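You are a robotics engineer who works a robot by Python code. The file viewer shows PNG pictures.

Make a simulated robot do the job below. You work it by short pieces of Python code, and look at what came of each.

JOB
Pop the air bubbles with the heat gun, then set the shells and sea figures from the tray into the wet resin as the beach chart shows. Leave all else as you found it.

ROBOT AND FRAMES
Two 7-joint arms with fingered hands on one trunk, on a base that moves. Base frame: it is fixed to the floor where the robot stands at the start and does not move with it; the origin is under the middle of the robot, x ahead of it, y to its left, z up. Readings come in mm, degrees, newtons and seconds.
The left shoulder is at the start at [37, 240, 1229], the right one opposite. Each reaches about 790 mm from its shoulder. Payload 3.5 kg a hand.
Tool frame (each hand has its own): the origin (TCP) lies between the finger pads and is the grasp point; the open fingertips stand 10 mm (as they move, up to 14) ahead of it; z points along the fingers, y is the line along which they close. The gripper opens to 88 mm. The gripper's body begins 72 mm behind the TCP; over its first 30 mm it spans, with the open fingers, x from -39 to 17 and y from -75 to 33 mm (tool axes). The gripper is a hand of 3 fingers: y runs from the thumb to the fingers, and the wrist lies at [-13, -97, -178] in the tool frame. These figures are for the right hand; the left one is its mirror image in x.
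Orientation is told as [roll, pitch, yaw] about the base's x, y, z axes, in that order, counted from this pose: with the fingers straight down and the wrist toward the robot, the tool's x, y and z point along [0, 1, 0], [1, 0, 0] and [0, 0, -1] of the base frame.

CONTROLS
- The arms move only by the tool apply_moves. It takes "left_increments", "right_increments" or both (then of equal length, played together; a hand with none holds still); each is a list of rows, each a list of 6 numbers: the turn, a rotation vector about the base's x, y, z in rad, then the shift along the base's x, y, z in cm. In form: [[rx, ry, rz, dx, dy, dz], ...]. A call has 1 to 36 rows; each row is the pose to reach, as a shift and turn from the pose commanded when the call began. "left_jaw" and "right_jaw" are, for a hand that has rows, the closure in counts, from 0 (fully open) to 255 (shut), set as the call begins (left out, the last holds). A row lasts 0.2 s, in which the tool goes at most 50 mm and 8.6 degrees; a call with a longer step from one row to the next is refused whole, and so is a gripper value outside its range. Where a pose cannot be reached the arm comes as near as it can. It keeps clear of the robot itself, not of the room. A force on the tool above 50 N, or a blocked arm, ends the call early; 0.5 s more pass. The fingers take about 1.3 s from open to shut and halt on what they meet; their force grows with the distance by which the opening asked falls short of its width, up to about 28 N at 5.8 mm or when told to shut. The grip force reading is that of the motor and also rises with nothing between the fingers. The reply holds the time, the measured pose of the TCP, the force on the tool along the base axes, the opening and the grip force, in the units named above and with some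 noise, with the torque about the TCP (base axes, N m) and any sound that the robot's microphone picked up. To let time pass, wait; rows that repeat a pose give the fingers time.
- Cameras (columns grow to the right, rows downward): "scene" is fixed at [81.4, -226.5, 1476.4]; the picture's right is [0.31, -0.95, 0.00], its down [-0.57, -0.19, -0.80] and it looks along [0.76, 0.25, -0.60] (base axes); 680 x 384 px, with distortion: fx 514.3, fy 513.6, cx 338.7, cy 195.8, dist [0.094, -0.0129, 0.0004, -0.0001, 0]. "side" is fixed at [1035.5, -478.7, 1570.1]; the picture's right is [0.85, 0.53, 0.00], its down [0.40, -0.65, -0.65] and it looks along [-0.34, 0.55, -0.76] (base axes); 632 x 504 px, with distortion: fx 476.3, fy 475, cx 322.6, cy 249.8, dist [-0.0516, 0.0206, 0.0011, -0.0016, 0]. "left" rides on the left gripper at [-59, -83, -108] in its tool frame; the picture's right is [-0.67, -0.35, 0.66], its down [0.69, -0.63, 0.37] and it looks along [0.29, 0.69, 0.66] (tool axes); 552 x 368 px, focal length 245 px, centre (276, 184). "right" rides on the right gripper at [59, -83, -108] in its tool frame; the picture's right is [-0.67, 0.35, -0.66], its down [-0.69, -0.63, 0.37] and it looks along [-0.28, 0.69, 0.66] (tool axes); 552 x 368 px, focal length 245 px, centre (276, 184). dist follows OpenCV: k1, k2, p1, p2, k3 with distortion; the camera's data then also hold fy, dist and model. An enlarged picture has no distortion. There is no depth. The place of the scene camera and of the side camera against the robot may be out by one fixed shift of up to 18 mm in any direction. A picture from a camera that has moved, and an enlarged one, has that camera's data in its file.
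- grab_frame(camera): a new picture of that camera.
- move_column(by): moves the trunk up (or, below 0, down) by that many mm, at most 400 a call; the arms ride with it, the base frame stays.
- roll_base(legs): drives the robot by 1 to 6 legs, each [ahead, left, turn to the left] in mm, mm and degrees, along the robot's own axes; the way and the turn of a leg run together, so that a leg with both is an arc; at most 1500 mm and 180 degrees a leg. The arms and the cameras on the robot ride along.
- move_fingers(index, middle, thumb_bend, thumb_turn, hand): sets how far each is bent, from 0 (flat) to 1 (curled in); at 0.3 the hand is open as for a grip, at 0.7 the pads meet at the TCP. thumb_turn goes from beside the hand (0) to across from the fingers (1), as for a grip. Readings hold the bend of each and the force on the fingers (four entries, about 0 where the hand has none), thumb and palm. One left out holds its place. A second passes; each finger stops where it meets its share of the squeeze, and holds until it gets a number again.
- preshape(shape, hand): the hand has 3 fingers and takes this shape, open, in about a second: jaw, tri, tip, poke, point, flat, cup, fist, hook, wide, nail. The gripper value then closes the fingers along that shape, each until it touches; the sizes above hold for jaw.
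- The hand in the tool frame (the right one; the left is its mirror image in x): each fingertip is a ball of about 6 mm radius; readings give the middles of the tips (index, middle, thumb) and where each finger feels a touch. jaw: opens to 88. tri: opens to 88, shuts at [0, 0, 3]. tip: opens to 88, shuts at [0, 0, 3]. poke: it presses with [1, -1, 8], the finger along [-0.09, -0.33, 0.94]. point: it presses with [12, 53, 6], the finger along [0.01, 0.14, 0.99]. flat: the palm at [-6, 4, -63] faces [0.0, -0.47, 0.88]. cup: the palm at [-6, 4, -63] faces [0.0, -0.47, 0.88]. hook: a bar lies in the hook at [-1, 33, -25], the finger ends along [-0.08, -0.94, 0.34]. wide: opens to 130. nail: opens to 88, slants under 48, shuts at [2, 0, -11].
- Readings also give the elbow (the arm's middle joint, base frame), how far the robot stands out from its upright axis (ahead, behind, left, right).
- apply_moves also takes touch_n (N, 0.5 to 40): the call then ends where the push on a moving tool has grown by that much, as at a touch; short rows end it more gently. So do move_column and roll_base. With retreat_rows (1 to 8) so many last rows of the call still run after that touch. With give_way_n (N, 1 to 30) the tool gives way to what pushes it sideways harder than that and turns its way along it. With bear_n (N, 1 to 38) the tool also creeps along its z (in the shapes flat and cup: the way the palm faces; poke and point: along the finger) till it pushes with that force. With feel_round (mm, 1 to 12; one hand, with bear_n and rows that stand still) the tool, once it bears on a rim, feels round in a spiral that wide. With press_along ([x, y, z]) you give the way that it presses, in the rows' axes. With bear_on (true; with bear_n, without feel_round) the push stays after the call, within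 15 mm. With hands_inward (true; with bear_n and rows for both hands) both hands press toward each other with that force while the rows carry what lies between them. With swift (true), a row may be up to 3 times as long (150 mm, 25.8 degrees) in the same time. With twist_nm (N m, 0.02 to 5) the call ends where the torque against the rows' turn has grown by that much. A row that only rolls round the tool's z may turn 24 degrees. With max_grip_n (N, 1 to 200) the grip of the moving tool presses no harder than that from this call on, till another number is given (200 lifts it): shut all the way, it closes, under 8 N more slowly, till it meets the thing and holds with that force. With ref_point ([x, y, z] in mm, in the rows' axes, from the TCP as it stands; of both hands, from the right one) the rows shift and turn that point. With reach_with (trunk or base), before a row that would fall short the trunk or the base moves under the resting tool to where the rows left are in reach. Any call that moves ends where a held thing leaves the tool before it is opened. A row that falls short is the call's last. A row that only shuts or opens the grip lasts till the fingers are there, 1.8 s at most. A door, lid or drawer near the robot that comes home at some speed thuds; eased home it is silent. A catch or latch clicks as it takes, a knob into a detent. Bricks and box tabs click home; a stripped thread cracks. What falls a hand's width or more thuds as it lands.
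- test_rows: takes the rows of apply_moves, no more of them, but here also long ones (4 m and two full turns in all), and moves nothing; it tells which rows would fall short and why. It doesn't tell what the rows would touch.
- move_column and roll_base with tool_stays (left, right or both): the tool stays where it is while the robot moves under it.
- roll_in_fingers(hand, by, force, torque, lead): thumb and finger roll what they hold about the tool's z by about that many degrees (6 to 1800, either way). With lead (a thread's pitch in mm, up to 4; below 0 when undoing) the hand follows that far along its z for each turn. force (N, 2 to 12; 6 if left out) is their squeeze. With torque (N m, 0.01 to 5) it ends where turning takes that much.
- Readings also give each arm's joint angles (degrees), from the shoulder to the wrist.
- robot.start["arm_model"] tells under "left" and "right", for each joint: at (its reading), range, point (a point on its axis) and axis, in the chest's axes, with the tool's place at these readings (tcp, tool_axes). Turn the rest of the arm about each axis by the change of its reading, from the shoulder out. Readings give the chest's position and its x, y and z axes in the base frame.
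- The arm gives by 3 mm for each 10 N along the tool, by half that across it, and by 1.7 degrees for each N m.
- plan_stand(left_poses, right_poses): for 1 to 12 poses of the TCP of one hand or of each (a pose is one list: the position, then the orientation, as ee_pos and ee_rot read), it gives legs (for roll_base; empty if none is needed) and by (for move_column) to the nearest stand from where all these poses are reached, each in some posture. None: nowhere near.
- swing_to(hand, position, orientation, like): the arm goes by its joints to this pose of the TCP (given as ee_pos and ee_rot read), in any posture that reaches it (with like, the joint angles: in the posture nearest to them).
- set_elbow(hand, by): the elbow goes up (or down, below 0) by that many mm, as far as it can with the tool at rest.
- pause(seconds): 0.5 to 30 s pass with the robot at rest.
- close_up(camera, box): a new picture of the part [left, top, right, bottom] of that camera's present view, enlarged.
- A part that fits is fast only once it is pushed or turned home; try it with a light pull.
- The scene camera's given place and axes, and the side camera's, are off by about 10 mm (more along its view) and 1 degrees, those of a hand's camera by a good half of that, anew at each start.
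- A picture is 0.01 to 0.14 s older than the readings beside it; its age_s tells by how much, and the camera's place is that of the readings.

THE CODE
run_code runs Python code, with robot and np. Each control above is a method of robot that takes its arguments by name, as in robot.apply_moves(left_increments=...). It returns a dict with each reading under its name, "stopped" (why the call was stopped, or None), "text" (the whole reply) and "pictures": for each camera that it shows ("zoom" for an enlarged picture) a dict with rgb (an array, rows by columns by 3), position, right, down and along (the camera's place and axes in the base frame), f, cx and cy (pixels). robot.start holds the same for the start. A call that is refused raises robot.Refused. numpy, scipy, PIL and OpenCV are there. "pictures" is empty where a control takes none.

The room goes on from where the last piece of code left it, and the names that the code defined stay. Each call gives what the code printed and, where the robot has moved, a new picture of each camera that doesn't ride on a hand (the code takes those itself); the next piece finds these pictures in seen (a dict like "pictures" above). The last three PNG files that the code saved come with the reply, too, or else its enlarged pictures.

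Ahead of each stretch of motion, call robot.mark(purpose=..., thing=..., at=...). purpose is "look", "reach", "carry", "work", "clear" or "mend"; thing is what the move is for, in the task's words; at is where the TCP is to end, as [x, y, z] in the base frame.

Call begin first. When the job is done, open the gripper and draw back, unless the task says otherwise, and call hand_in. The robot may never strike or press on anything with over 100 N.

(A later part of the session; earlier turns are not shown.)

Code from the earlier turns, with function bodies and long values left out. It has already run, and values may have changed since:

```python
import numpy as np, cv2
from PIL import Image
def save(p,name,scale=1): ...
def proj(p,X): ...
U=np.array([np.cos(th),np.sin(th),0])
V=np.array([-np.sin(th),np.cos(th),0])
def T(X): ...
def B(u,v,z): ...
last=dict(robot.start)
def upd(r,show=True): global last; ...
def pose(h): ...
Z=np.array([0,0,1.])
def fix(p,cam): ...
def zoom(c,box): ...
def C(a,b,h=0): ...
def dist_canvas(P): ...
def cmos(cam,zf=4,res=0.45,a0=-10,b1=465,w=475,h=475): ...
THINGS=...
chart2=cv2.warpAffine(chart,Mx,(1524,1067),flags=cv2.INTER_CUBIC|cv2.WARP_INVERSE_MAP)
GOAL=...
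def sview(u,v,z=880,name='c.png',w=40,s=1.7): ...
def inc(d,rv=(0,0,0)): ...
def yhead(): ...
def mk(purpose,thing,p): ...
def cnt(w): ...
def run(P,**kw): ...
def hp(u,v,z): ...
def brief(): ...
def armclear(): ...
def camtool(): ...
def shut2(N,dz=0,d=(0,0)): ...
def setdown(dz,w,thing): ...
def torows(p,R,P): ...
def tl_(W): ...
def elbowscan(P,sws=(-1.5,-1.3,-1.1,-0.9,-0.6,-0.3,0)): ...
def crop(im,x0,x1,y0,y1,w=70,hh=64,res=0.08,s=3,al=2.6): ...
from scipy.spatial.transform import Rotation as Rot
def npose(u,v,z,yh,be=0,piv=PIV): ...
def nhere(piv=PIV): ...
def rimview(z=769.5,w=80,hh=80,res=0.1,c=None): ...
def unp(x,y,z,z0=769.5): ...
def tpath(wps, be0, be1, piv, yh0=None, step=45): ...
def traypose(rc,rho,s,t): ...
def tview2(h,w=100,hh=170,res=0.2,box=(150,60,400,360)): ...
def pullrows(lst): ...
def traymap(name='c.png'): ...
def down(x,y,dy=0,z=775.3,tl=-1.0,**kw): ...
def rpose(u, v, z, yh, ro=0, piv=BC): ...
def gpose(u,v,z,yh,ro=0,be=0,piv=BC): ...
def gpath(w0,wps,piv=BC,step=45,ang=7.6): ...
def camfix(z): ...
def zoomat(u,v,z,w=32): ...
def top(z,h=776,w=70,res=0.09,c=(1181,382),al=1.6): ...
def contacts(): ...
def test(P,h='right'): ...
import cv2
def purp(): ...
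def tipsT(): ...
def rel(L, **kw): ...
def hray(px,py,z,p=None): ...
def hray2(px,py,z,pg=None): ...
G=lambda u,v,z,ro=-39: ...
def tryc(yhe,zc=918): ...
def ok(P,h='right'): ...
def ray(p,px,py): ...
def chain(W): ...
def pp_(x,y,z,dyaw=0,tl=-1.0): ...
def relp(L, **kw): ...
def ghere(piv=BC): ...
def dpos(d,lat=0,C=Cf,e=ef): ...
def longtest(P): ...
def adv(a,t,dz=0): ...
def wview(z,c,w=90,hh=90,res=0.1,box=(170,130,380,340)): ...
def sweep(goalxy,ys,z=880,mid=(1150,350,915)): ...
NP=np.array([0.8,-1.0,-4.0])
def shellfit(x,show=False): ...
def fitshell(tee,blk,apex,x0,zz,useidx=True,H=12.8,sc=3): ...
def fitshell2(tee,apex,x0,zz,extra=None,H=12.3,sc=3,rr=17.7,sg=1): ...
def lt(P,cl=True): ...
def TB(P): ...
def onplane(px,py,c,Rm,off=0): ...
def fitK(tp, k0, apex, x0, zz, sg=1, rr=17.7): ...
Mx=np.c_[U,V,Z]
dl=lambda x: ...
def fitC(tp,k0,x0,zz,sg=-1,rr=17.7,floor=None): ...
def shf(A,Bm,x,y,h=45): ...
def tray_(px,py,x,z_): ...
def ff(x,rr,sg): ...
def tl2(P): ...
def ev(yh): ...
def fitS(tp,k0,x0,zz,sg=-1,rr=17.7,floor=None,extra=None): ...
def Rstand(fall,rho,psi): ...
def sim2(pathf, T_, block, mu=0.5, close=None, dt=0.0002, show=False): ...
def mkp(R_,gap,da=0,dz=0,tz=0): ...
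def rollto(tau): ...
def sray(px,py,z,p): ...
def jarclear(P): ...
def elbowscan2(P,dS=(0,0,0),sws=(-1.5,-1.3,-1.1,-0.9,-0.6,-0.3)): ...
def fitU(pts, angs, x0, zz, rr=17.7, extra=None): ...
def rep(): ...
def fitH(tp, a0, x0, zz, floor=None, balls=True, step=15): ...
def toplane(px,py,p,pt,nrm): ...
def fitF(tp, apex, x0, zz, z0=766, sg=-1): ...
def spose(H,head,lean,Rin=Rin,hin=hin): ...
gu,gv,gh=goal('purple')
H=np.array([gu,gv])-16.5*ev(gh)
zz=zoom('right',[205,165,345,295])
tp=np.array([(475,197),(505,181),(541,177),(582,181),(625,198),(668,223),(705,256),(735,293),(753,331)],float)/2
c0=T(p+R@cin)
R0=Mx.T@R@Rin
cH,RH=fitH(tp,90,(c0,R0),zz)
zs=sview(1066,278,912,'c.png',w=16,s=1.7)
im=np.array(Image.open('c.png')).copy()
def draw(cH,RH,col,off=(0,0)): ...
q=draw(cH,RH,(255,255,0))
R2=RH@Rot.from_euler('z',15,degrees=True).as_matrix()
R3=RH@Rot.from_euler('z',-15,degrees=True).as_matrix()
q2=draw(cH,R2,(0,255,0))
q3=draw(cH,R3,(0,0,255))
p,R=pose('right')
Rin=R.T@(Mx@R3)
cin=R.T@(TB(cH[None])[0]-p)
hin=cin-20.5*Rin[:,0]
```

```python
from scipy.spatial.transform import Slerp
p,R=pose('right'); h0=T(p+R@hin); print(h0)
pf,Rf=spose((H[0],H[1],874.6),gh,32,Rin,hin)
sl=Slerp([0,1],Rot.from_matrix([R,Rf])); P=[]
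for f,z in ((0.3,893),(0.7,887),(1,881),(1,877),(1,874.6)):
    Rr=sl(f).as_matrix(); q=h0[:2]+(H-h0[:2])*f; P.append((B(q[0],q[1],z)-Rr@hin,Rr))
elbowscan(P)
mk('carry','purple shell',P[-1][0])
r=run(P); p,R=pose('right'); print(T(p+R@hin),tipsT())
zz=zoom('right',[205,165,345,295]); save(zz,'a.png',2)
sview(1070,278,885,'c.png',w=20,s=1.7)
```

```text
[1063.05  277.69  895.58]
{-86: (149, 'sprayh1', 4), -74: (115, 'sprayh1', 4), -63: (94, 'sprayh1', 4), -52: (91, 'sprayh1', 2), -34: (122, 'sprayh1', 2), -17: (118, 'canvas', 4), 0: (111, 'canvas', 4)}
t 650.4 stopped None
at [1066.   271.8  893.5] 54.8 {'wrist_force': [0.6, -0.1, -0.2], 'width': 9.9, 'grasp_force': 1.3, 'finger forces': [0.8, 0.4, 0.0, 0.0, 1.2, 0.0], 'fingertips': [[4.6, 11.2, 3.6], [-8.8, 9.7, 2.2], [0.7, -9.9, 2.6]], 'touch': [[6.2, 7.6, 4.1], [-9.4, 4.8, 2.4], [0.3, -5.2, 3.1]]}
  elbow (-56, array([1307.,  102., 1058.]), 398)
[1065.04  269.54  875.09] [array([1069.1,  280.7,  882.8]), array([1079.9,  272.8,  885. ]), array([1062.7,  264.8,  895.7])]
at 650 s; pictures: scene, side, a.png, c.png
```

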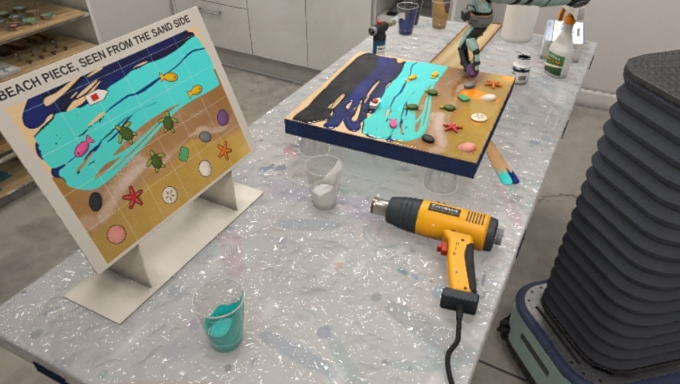

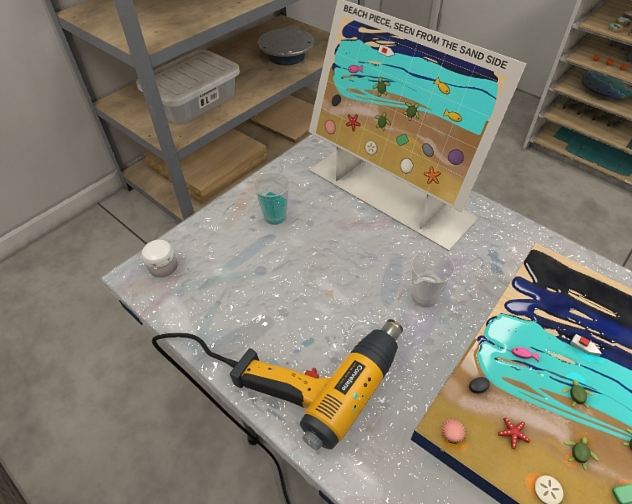

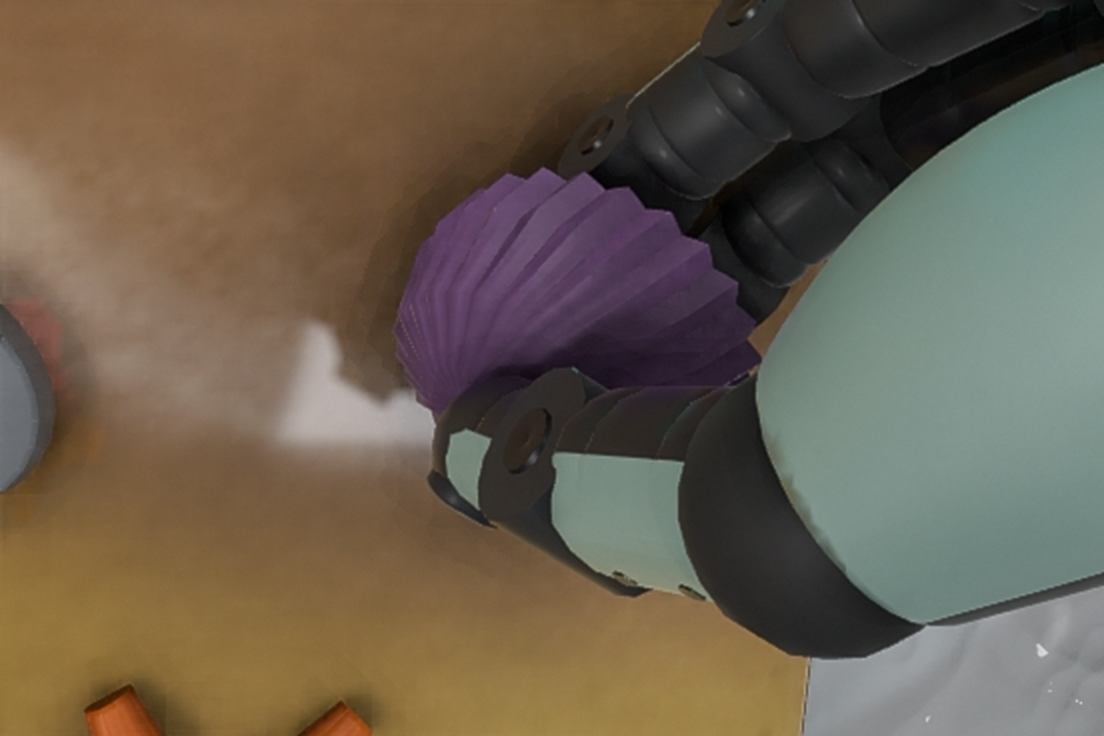

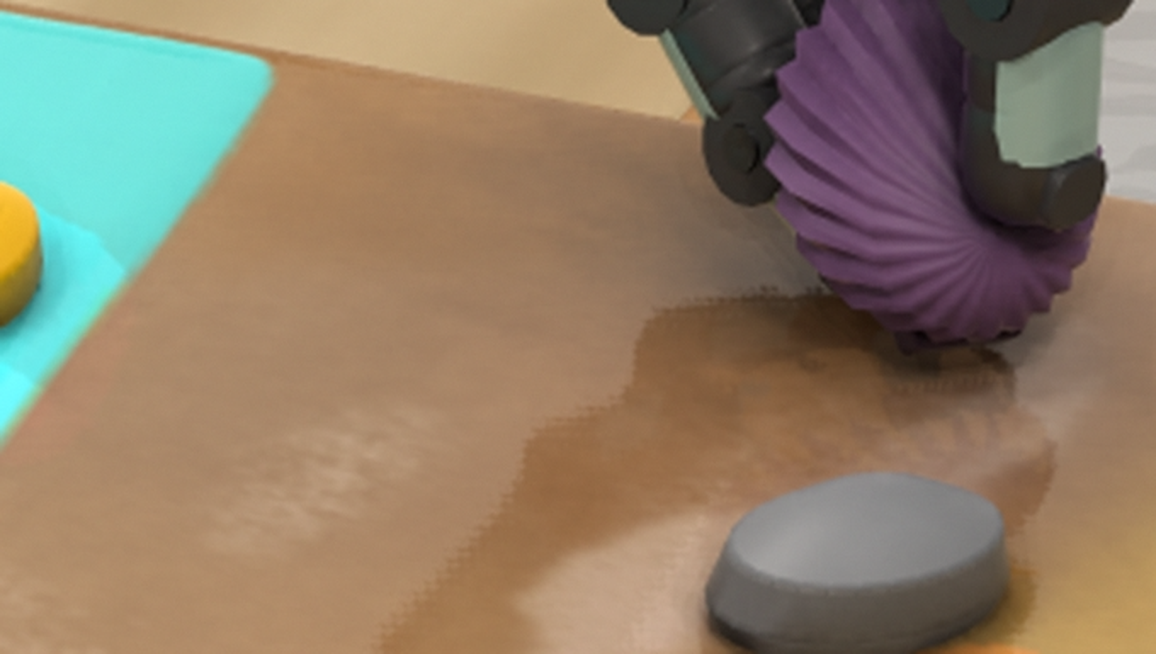

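```python
e=ev(gh); L=[(0,2.4),(2,2.4),(6,2.3),(11,2.3),(16,2.3),(20,2.3),(23,2.3),(26,2.3),(29,2.3),(32,2.3),(36,2.6),(40,5),(44,14),(46,26)]
p,R=pose('right'); mk('clear','purple shell',p+46*(e[0]*U+e[1]*V)+26*Z)
r=rel([(d*e[0],d*e[1],dz) for d,dz in L],right_jaw=cnt(20),max_grip_n=20); print(tipsT())
zz=zoom('right',[120,200,345,368]); save(zz,'a.png',2)
sview(1070,278,885,'c.png',w=24,s=1.7)
```

```text
at [1098.5  305.2  919.5] 54.8 {'wrist_force': [0.2, 0.1, 0.4], 'width': 19.9, 'grasp_force': 0.1, 'finger forces': [0.0, 0.1, 0.0, 0.1, 0.0, 0.0], 'fingertips': [[3.9, 16.2, 2.4], [-8.9, 16.2, 2.6], [-0.1, -16.1, 1.9]], 'touch': [[6.2, 7.6, 4.1], [-9.4, 4.8, 2.4], [0.3, -5.2, 3.1]]}
  elbow (-57, array([1317.,  109., 1078.]), 415)
[array([1105. ,  317.6,  907. ]), array([1115.5,  310.3,  906.9]), array([1093.2,  293.9,  925.8])]
at 654 s; pictures: scene, side, a.png, c.png
```

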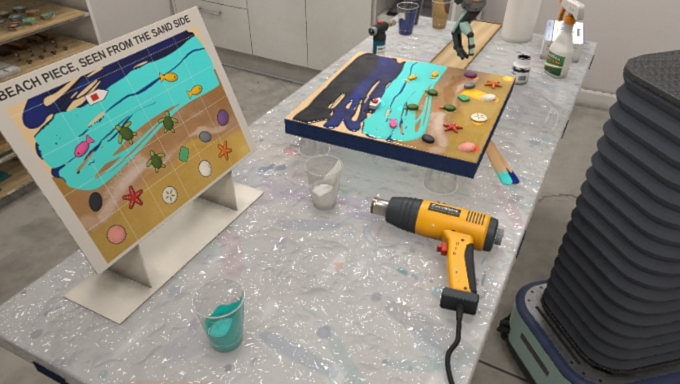

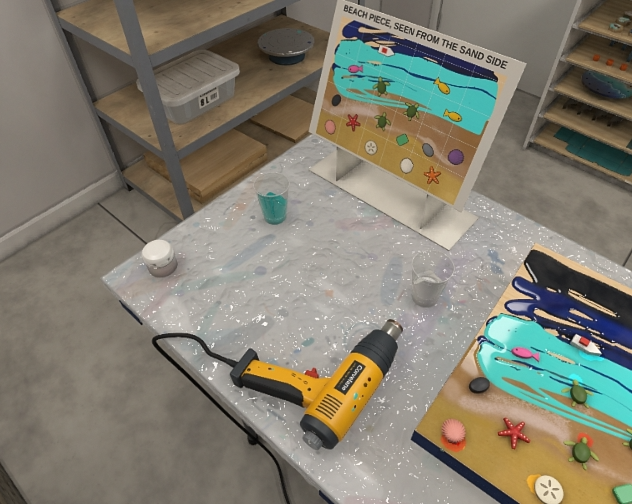

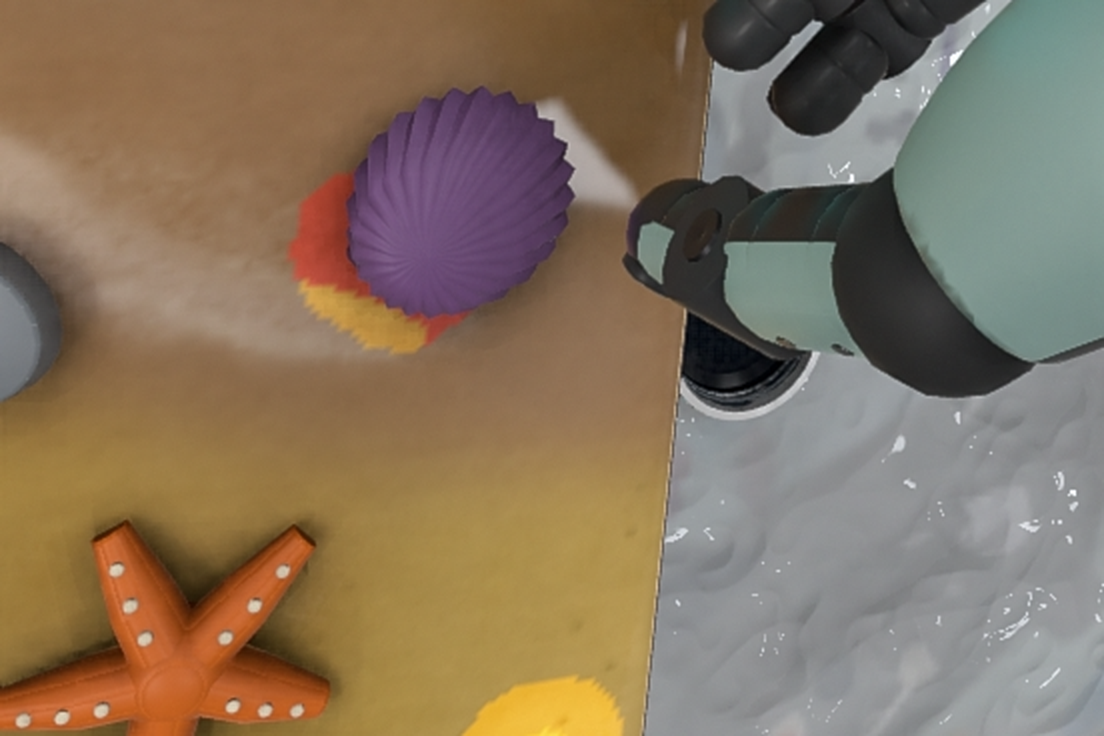

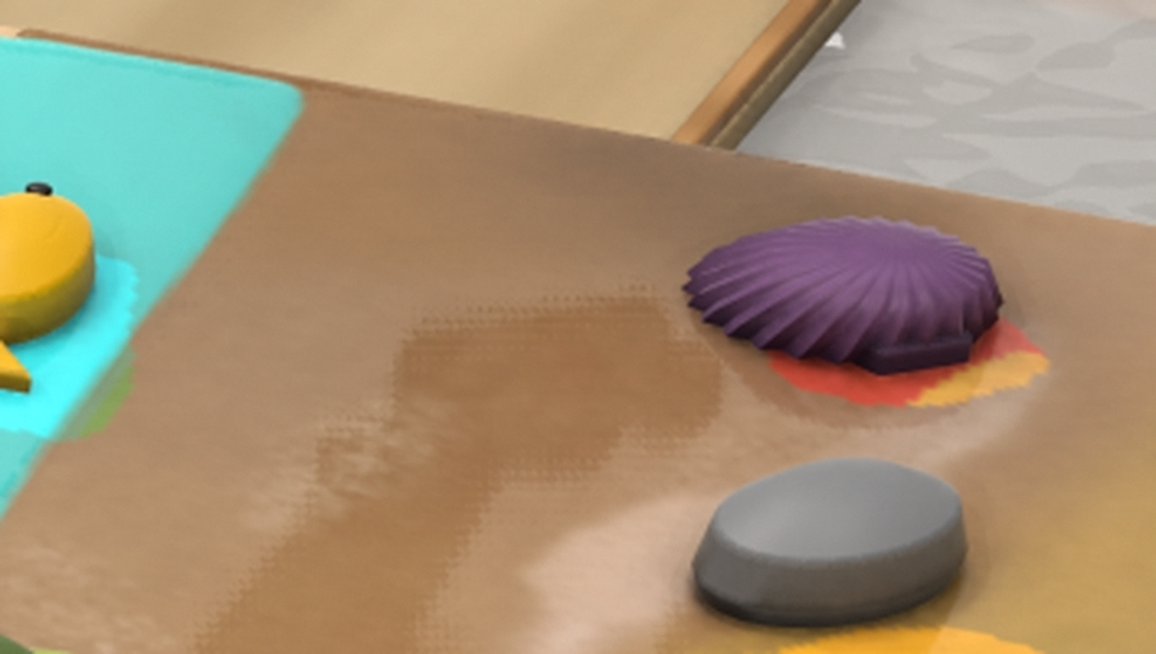

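```python
save(wview(874,(1076,281),80,80,0.1,(130,200,300,340)),'a.png')
m=cmos('scene'); print(type(m), getattr(m,'shape',None), type(chart2), getattr(chart2,'shape',None))
Image.fromarray(m).save('b.png')
m2=cmos('side'); Image.fromarray(m2).save('c.png')
```

```text
camera [1048.34  329.61 1045.07]
<class 'numpy.ndarray'> (1056, 1056, 3) <class 'numpy.ndarray'> (1067, 1524, 3)
at 654 s; pictures: a.png, b.png, c.png
```

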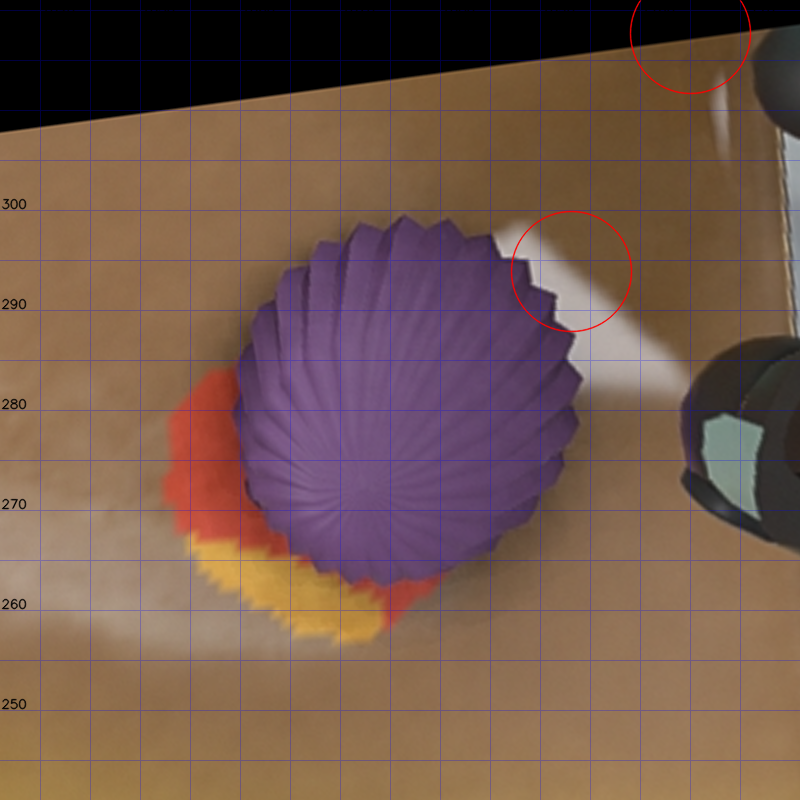

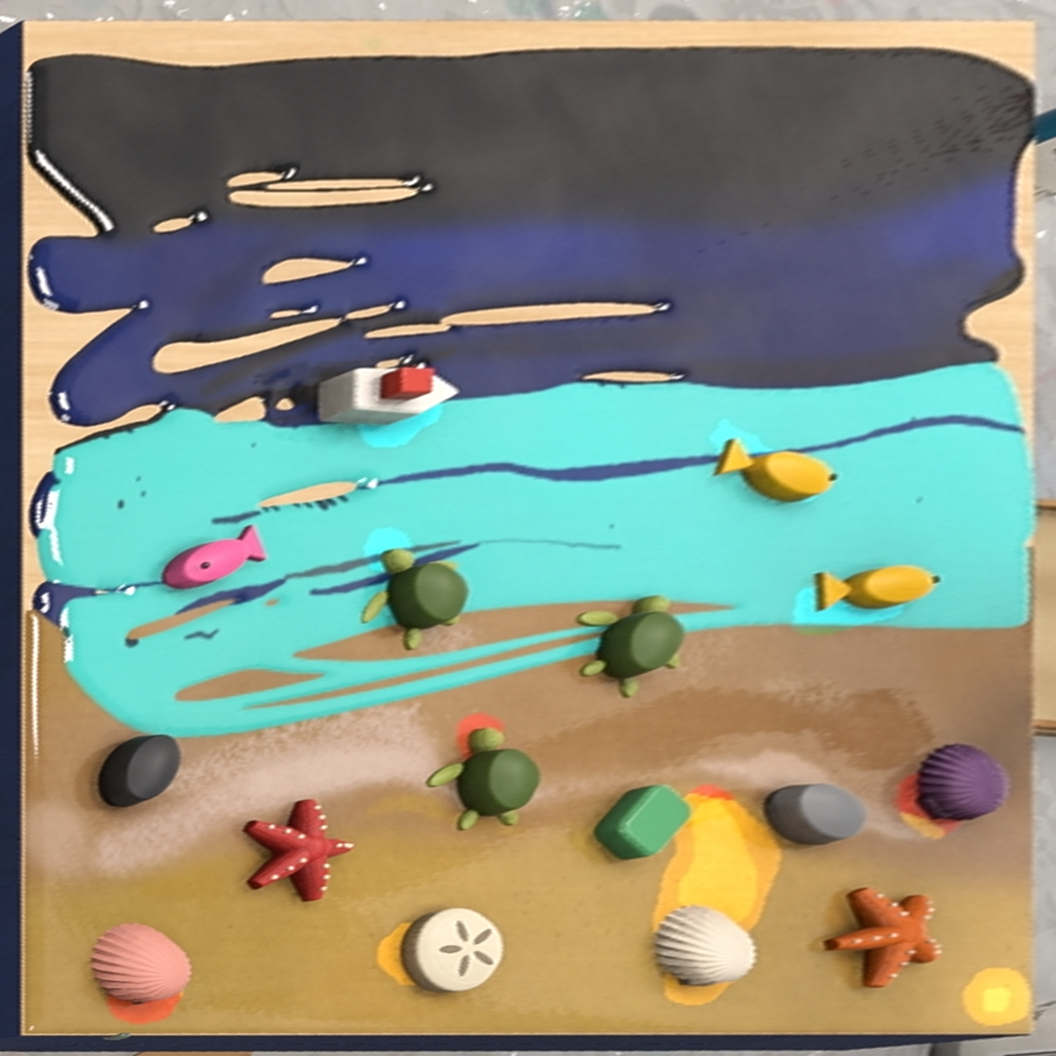

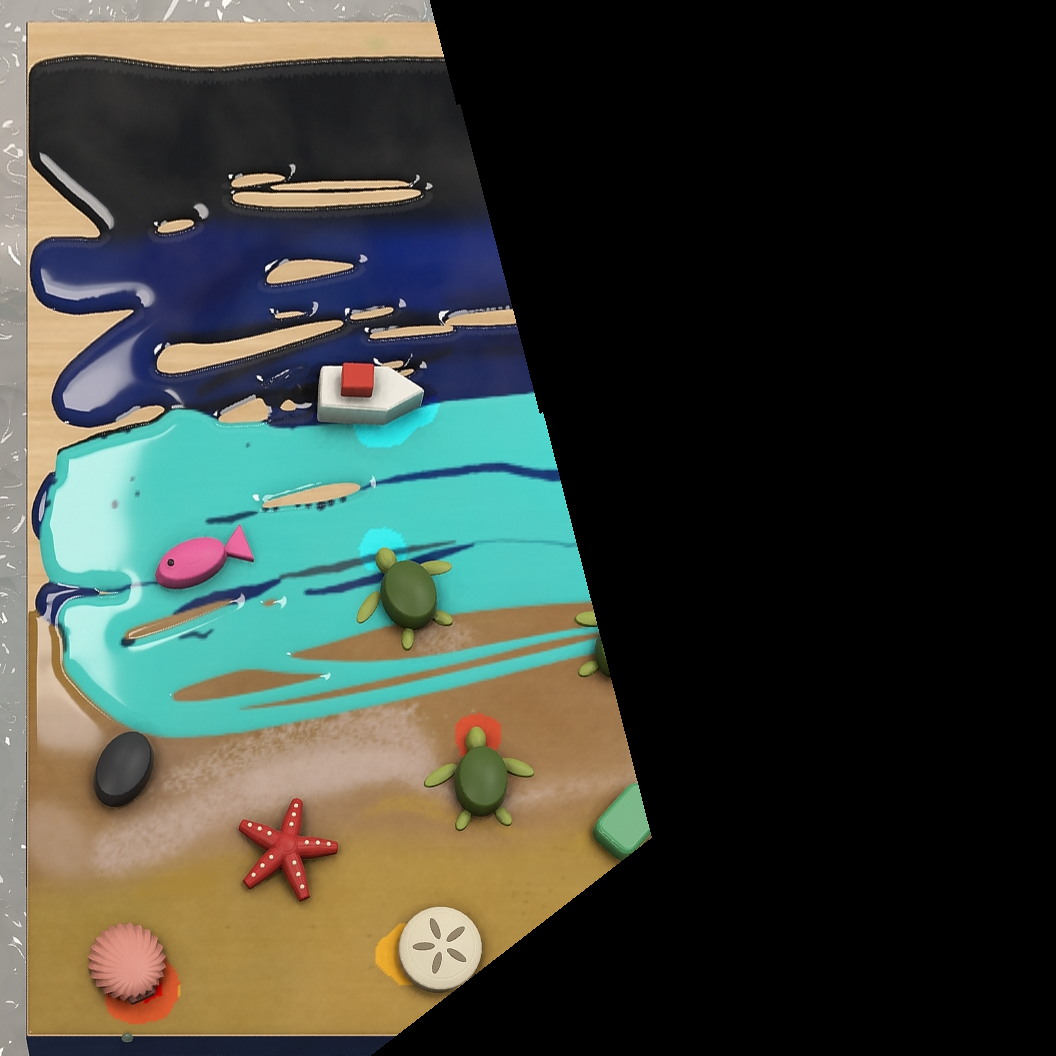

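```python
Image.fromarray(chart2).save('a.png')
def czoom(cam,a,b,w=14):
    pp=robot.grab_frame(camera=cam)['pictures'][cam]; uv=proj(fix(pp,cam) if False else pp,np.array([C(a,b)]))[0]
    return zoom(cam,[uv[0]-w*1.5,uv[1]-w,uv[0]+w*1.5,uv[1]+w])['rgb']
def px2ab(x,y): return -10+x*0.45,465-y*0.45
ims=[czoom('scene',*px2ab(*q),w=20) for q in [(130,495),(612,526),(920,499),(940,140)]]
Image.fromarray(np.vstack([np.hstack(ims[:2]),np.hstack(ims[2:])])).save('b.png')
```

```text
at 654 s; pictures: a.png, b.png
```

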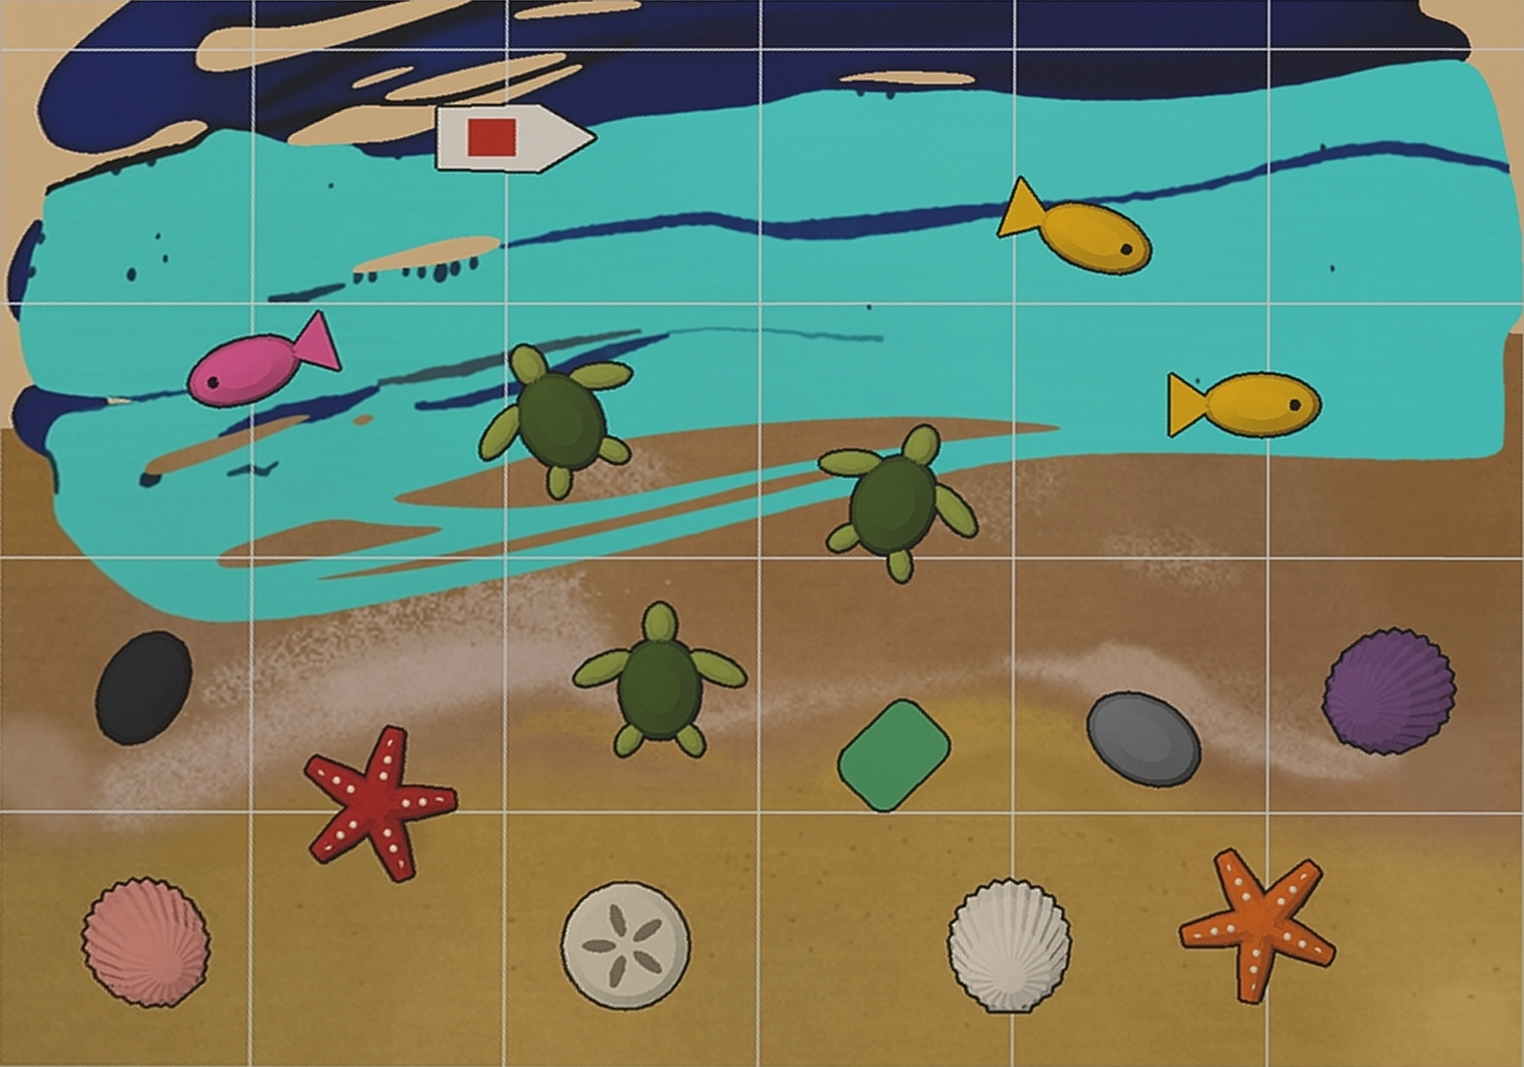

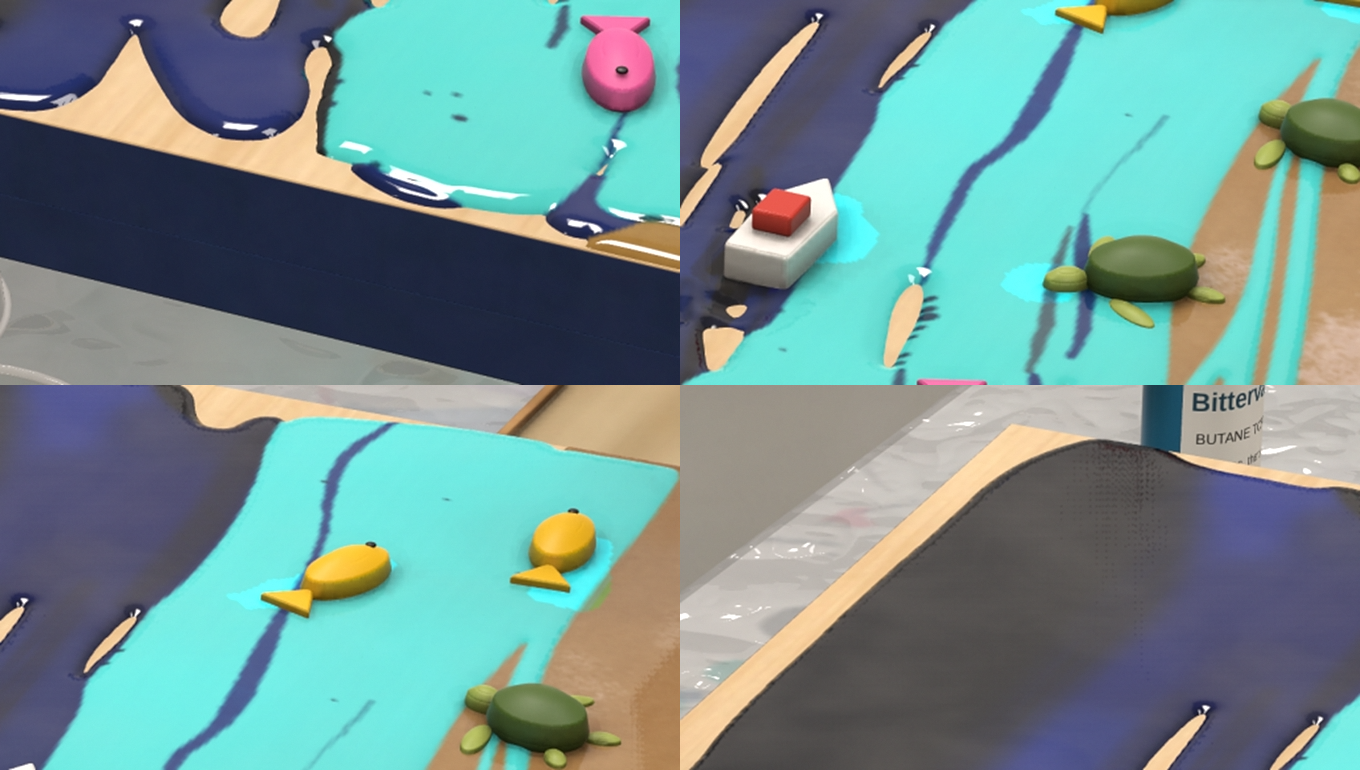

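```python
print(THINGS)
def camclear(P):
    return round(min(dist_canvas(np.atleast_2d(p+R@np.array([59,-83,-108]))).min() for p,R in P))
for be in (0,10,18):
  for (a,b) in [((1362,371),(1215,308)),((1362,308),(1215,308)),((1362,426),(1215,424))]:
    P=gpath((*a,767,90,0,be),[(*b,767,90,0,be)],NP); P=[gpose(*a,767,90,0,be,NP)]+P
    print(be,a,b,'cam',camclear(P),'jar',jarclear(P)[0],end=' '); elbowscan2(P,sws=(-1.6,-1.4,-1.2,-0.9))
traymap('c.png')
```

```text
[('navy', 1348.4, 190.2, 28, 840), ('cup', 530, 435, 45, 855), ('roll', 1722, 297, 60, 1045), ('gloves', 1640, 110, 100, 850), ('spray', 1457, 110, 44, 885), ('sprayh1', 1448, 88, 18, 985), ('sprayh2', 1467, 118, 18, 985), ('sprayh3', 1488, 149, 16, 985), ('torch', 1254, 634, 38, 915), ('torchn', 1320, 620, 20, 905)]
0 (1362, 371) (1215, 308) cam 40 jar 67 (0, 0, 0) {-92: (35, 'sprayh1', 0), -80: (28, 'sprayh1', 0), -69: (28, 'sprayh1', 0), -52: (40, 'sprayh1', 0)} 435 523
0 (1362, 308) (1215, 308) cam 40 jar 26 (0, 0, 0) {-92: (6, 'sprayh1', 0), -80: (6, 'sprayh1', 0), -69: (13, 'sprayh1', 0), -52: (29, 'sprayh1', 0)} 435 483
0 (1362, 426) (1215, 424) cam 48 jar 123 (0, 0, 0) {-92: (75, 'sprayh2', 0), -80: (69, 'sprayh1', 0), -69: (66, 'sprayh1', 0), -52: (71, 'sprayh1', 0)} 518 561
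10 (1362, 371) (1215, 308) cam 43 jar 83 (0, 0, 0) {-92: (56, 'sprayh1', 1), -80: (48, 'sprayh1', 1), -69: (44, 'sprayh1', 1), -52: (51, 'sprayh1', 0)} 447 536
10 (1362, 308) (1215, 308) cam 43 jar 42 (0, 0, 0) {-92: (23, 'sprayh1', 0), -80: (17, 'sprayh1', 0), -69: (18, 'sprayh1', 0), -52: (31, 'sprayh1', 0)} 447 494
10 (1362, 426) (1215, 424) cam 51 jar 145 (0, 0, 0) {-92: (101, 'canvas', 5), -80: (92, 'sprayh1', 2), -69: (87, 'sprayh1', 2), -52: (91, 'sprayh1', 2)} 535 576
18 (1362, 371) (1215, 308) cam 47 jar 95 (0, 0, 0) {-92: (73, 'sprayh1', 2), -80: (63, 'sprayh1', 2), -69: (59, 'sprayh1', 2), -52: (65, 'sprayh1', 1)} 461 551
18 (1362, 308) (1215, 308) cam 47 jar 55 (0, 0, 0) {-92: (38, 'sprayh1', 0), -80: (30, 'sprayh1', 0), -69: (27, 'sprayh1', 0), -52: (37, 'sprayh1', 0)} 461 507
18 (1362, 426) (1215, 424) cam 54 jar 162 (0, 0, 0) {-92: (107, 'canvas', 5), -80: (107, 'canvas', 5), -69: (107, 'canvas', 5), -52: (107, 'canvas', 5)} 553 593
at 654 s; pictures: c.png
```

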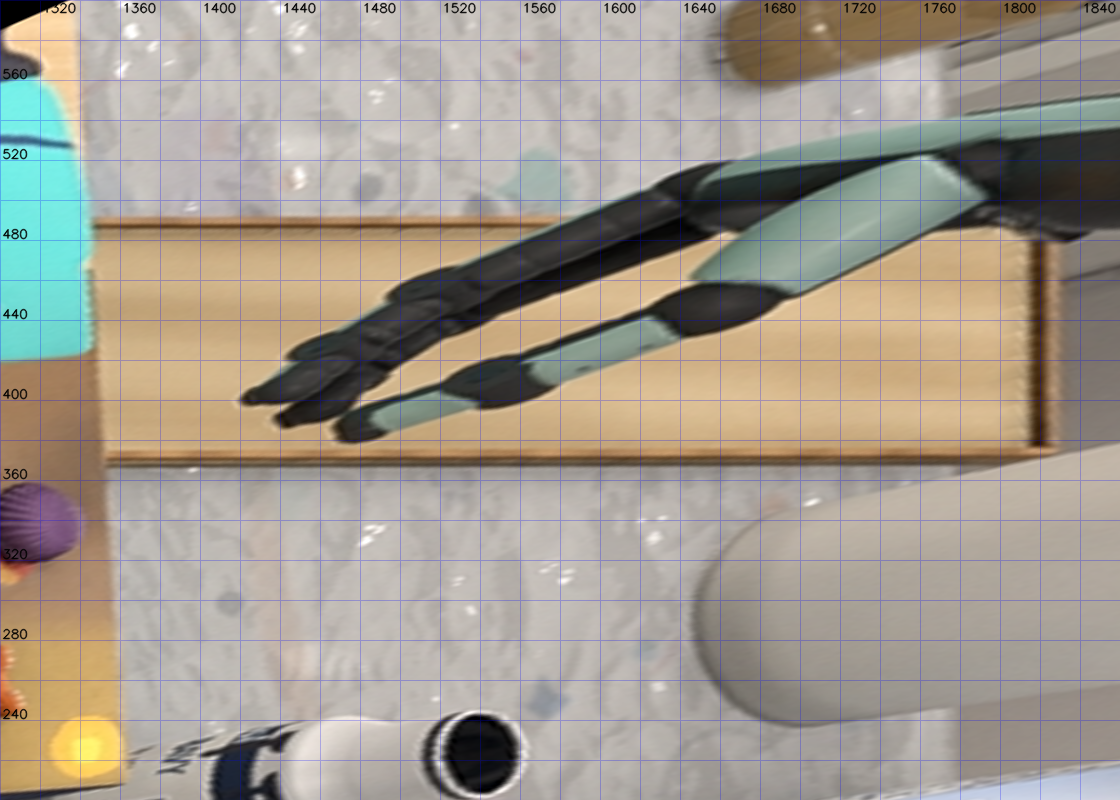

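```python
for dz in (-50,-70,-90):
  for (a,b,be) in [((1385,487.4),(1212,487.4),0),((1365,487.4),(1212,487.4),-4),((1335,385),(1212,308),10),((1335,385),(1212,308),16)]:
    P=gpath((*a,767,90,0,be),[(*b,767,90,0,be)],NP); P=[gpose(*a,767,90,0,be,NP)]+P
    print(be,a,b,'cam',camclear(P),'jar',jarclear(P)[0],end=' '); elbowscan2(P,dS=(0,0,dz),sws=(-1.6,-1.4,-1.2,-0.9))
print(T(np.array(last['left_ee_pos'])),T(np.array(last['left_elbow'])))
```

```text
0 (1385, 487.4) (1212, 487.4) cam 49 jar 176 (0, 0, -50) {-92: (90, 'sprayh1', 3), -80: (81, 'sprayh1', 3), -69: (78, 'sprayh1', 3), -52: (86, 'sprayh1', 3)} 541 590
-4 (1365, 487.4) (1212, 487.4) cam 49 jar 171 (0, 0, -50) {-92: (78, 'sprayh1', 2), -80: (70, 'sprayh1', 2), -69: (68, 'sprayh1', 2), -52: (77, 'sprayh1', 2)} 535 576
10 (1335, 385) (1212, 308) cam 40 jar 94 (0, 0, -50) {-92: (45, 'sprayh1', 2), -80: (31, 'sprayh1', 1), -69: (29, 'sprayh1', 0), -52: (45, 'sprayh1', 0)} 413 508
16 (1335, 385) (1212, 308) cam 43 jar 102 (0, 0, -50) {-92: (51, 'sprayh1', 5), -80: (34, 'sprayh1', 5), -69: (31, 'sprayh1', 1), -52: (45, 'sprayh1', 0)} 425 521
0 (1385, 487.4) (1212, 487.4) cam 49 jar 176 (0, 0, -70) {-92: (72, 'sprayh1', 2), -80: (64, 'sprayh1', 2), -69: (62, 'sprayh1', 3), -52: (70, 'sprayh1', 2)} 532 581
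-4 (1365, 487.4) (1212, 487.4) cam 49 jar 171 (0, 0, -70) {-92: (62, 'sprayh1', 1), -80: (53, 'sprayh1', 2), -69: (51, 'sprayh1', 2), -52: (61, 'sprayh1', 1)} 525 567
10 (1335, 385) (1212, 308) cam 40 jar 94 (0, 0, -70) {-92: (35, 'sprayh1', 1), -80: (21, 'sprayh1', 1), -69: (20, 'sprayh1', 0), -52: (40, 'sprayh1', 0)} 401 499
16 (1335, 385) (1212, 308) cam 43 jar 102 (0, 0, -70) {-92: (41, 'sprayh1', 5), -80: (23, 'sprayh1', 5), -69: (20, 'sprayh1', 1), -52: (38, 'sprayh1', 0)} 414 512
0 (1385, 487.4) (1212, 487.4) cam 49 jar 176 (0, 0, -90) {-92: (57, 'sprayh1', 2), -80: (48, 'sprayh1', 2), -69: (46, 'sprayh1', 2), -52: (58, 'sprayh1', 2)} 522 573
-4 (1365, 487.4) (1212, 487.4) cam 49 jar 171 (0, 0, -90) {-92: (46, 'sprayh1', 1), -80: (37, 'sprayh1', 1), -69: (37, 'sprayh1', 1), -52: (50, 'sprayh1', 0)} 515 558
10 (1335, 385) (1212, 308) cam 40 jar 94 (0, 0, -90) {-92: (25, 'sprayh1', 1), -80: (11, 'sprayh1', 1), -69: (12, 'sprayh1', 0), -52: (35, 'sprayh1', 0)} 390 489
16 (1335, 385) (1212, 308) cam 43 jar 102 (0, 0, -90) {-92: (30, 'sprayh1', 4), -80: (12, 'sprayh1', 5), -69: (10, 'sprayh1', 0), -52: (32, 'sprayh1', 0)} 403 503
[ 644.9  -613.27 1013.6 ] [1004.01 -609.28 1120.  ]
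at 654 s; pictures: none, as the robot has not moved
```

```python
c,be,ro=ghere(NP); w0=(c[0],c[1],c[2],yhead(),-ro,be); print(np.round(w0,1))
P=gpath(w0,[(1200,372,925,68,0,20),(1380,487.4,856,90,0,0)],NP); elbowscan(P)
mk('reach','tray',gpose(1380,487.4,766.8,90,0,0,NP)[0])
r=run(P)
if r and not r['stopped']:
    upd(robot.preshape(shape='nail',hand='right'))
    upd(robot.move_column(by=-60)); brief(); print(armclear())
    P=[gpose(1380,487.4,z,90,0,0,NP) for z in (794,791,788,784,780)]
    r=run(P,right_jaw=cnt(17),max_grip_n=20); print(tipsT())
    save(wview(769,(1380,480),90,90,0.1,(170,130,380,340)),'b.png')
```

```text
[1101.5  307.3  922.    54.8    0.7   34.7]
{-86: (116, 'sprayh1', 6), -74: (96, 'sprayh1', 5), -63: (79, 'sprayh1', 4), -52: (72, 'sprayh1', 4), -34: (88, 'sprayh1', 5), -17: (116, 'sprayh1', 6), 0: (105, 'canvas', 0)}
t 655.9 stopped None
at [1378.8  484.   853.1] 90.6 {'wrist_force': [0.9, -0.8, 0.2], 'width': 19.9, 'grasp_force': 0.0, 'finger forces': [0.1, 0.0, 0.0, 0.1, 0.0, 0.1], 'fingertips': [[3.9, 16.2, 2.4], [-8.9, 16.2, 2.6], [-0.1, -16.1, 1.9]], 'touch': [[6.2, 7.6, 4.1], [-9.4, 4.8, 2.4], [0.3, -5.2, 3.1]]}
  elbow (-54, array([1330.,  119., 1099.]), 568)
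t 656.8 stopped None
t 658.5 stopped None
at [1380.   485.5  792.1] 90.6 {'wrist_force': [0.5, -0.1, 0.9], 'width': 76.6, 'grasp_force': 0.0, 'finger forces': [0.0, 0.1, 0.1, 0.0, 0.1, 0.0], 'fingertips': [[0.7, 49.2, 2.3], [-8.1, -3.1, -40.0], [-0.6, -49.6, 1.3]], 'touch': [[6.2, 7.6, 4.1], [-9.4, 4.8, 2.4], [0.3, -5.2, 3.1]]}
  elbow (-60, array([1332.,  120., 1038.]), 564)
{}
t 660.8 stopped None
at [1377.6  486.1  775.2] 89.8 {'wrist_force': [0.1, 0.1, -0.4], 'width': 20.8, 'grasp_force': 2.3, 'finger forces': [0.1, 0.0, 0.0, 0.1, 0.1, 0.0], 'fingertips': [[2.7, 11.4, -12.3], [-7.6, -3.3, -41.1], [1.5, -18.1, -12.2]], 'touch': [[6.2, 7.6, 4.1], [-9.4, 4.8, 2.4], [0.3, -5.2, 3.1]]}
  elbow (-59, array([1322.,  123., 1034.]), 569)
[array([1377. ,  499.8,  787.6]), array([1387.3,  484.9,  816.3]), array([1378.1,  470.3,  787.3])]
camera [1323.55  405.83  874.45]
at 661 s; pictures: scene, side, b.png
```

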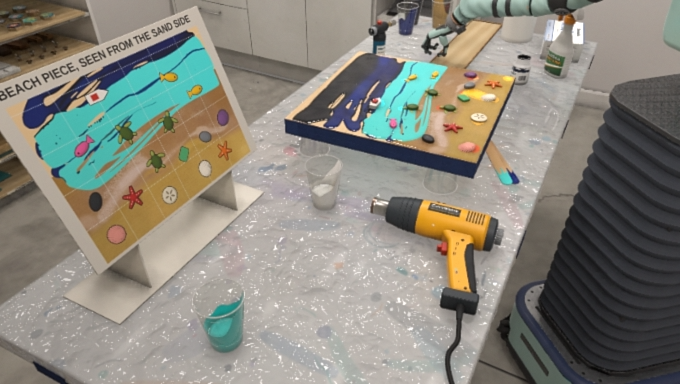

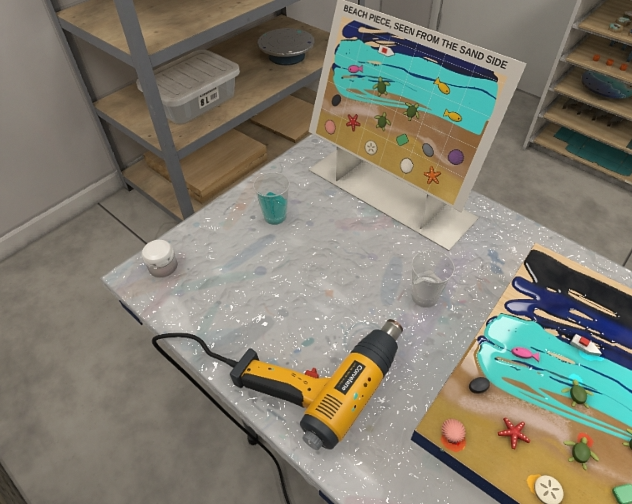

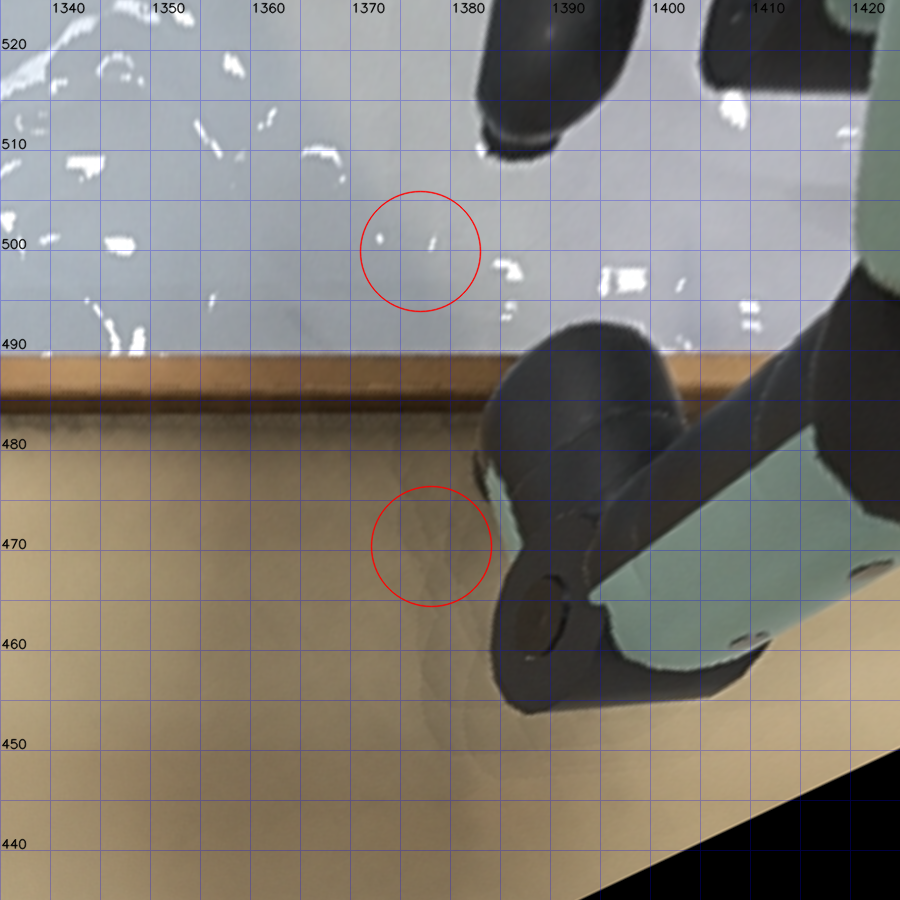

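```python
c,_,_=ghere(NP)
r=run([gpose(c[0],c[1],z,90,0,0,NP) for z in (773,768,766,764.5)],touch_n=2); print(tipsT()); contacts()
r=upd(robot.apply_moves(right_increments=[inc(Z*0.4)],right_jaw=255,max_grip_n=14)); brief(); print(tipsT()); contacts()
zz=zoom('right',[205,165,345,295]); save(zz,'a.png',2)
```

```text
t 662.1 stopped None
at [1378.7  485.4  760.8] 89.8 {'wrist_force': [0.9, -0.1, 0.6], 'width': 17.7, 'grasp_force': 0.1, 'finger forces': [0.1, 0.0, 0.1, 0.0, 0.5, 0.0], 'fingertips': [[2.7, 13.9, -10.7], [-6.3, -2.8, -40.2], [2.6, -14.8, -13.2]], 'touch': [None, None, [1.0, -13.6, -5.2]]}
  elbow (-55, array([1313.,  129., 1028.]), 576)
[array([1378. ,  501.7,  771.6]), array([1387. ,  484.8,  801. ]), array([1378. ,  473. ,  773.9])]
2 [-1.6  1.2  8. ] world 1.6 1.2 -8.0
t 663.4 stopped None
at [1378.6  484.3  760.8] 89.8 {'wrist_force': [0.1, -0.1, 0.4], 'width': 2.1, 'grasp_force': 5.4, 'finger forces': [1.4, 0.0, 0.0, 0.1, 0.6, 0.0], 'fingertips': [[3.2, 5.8, -9.3], [-6.3, -2.8, -40.2], [2.0, -6.7, -11.7]], 'touch': [[2.5, 2.6, -8.3], None, [1.5, -1.2, -8.8]]}
  elbow (-55, array([1313.,  129., 1028.]), 575)
[array([1377.4,  492.5,  770.1]), array([1386.9,  483.7,  801. ]), array([1378.6,  479.9,  772.5])]
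0 [-0.7 -3.2  1. ] world 0.7 -3.2 -1.0
2 [-0.5  5.5  2.9] world 0.5 5.5 -2.9
at 663 s; pictures: scene, side, a.png
```

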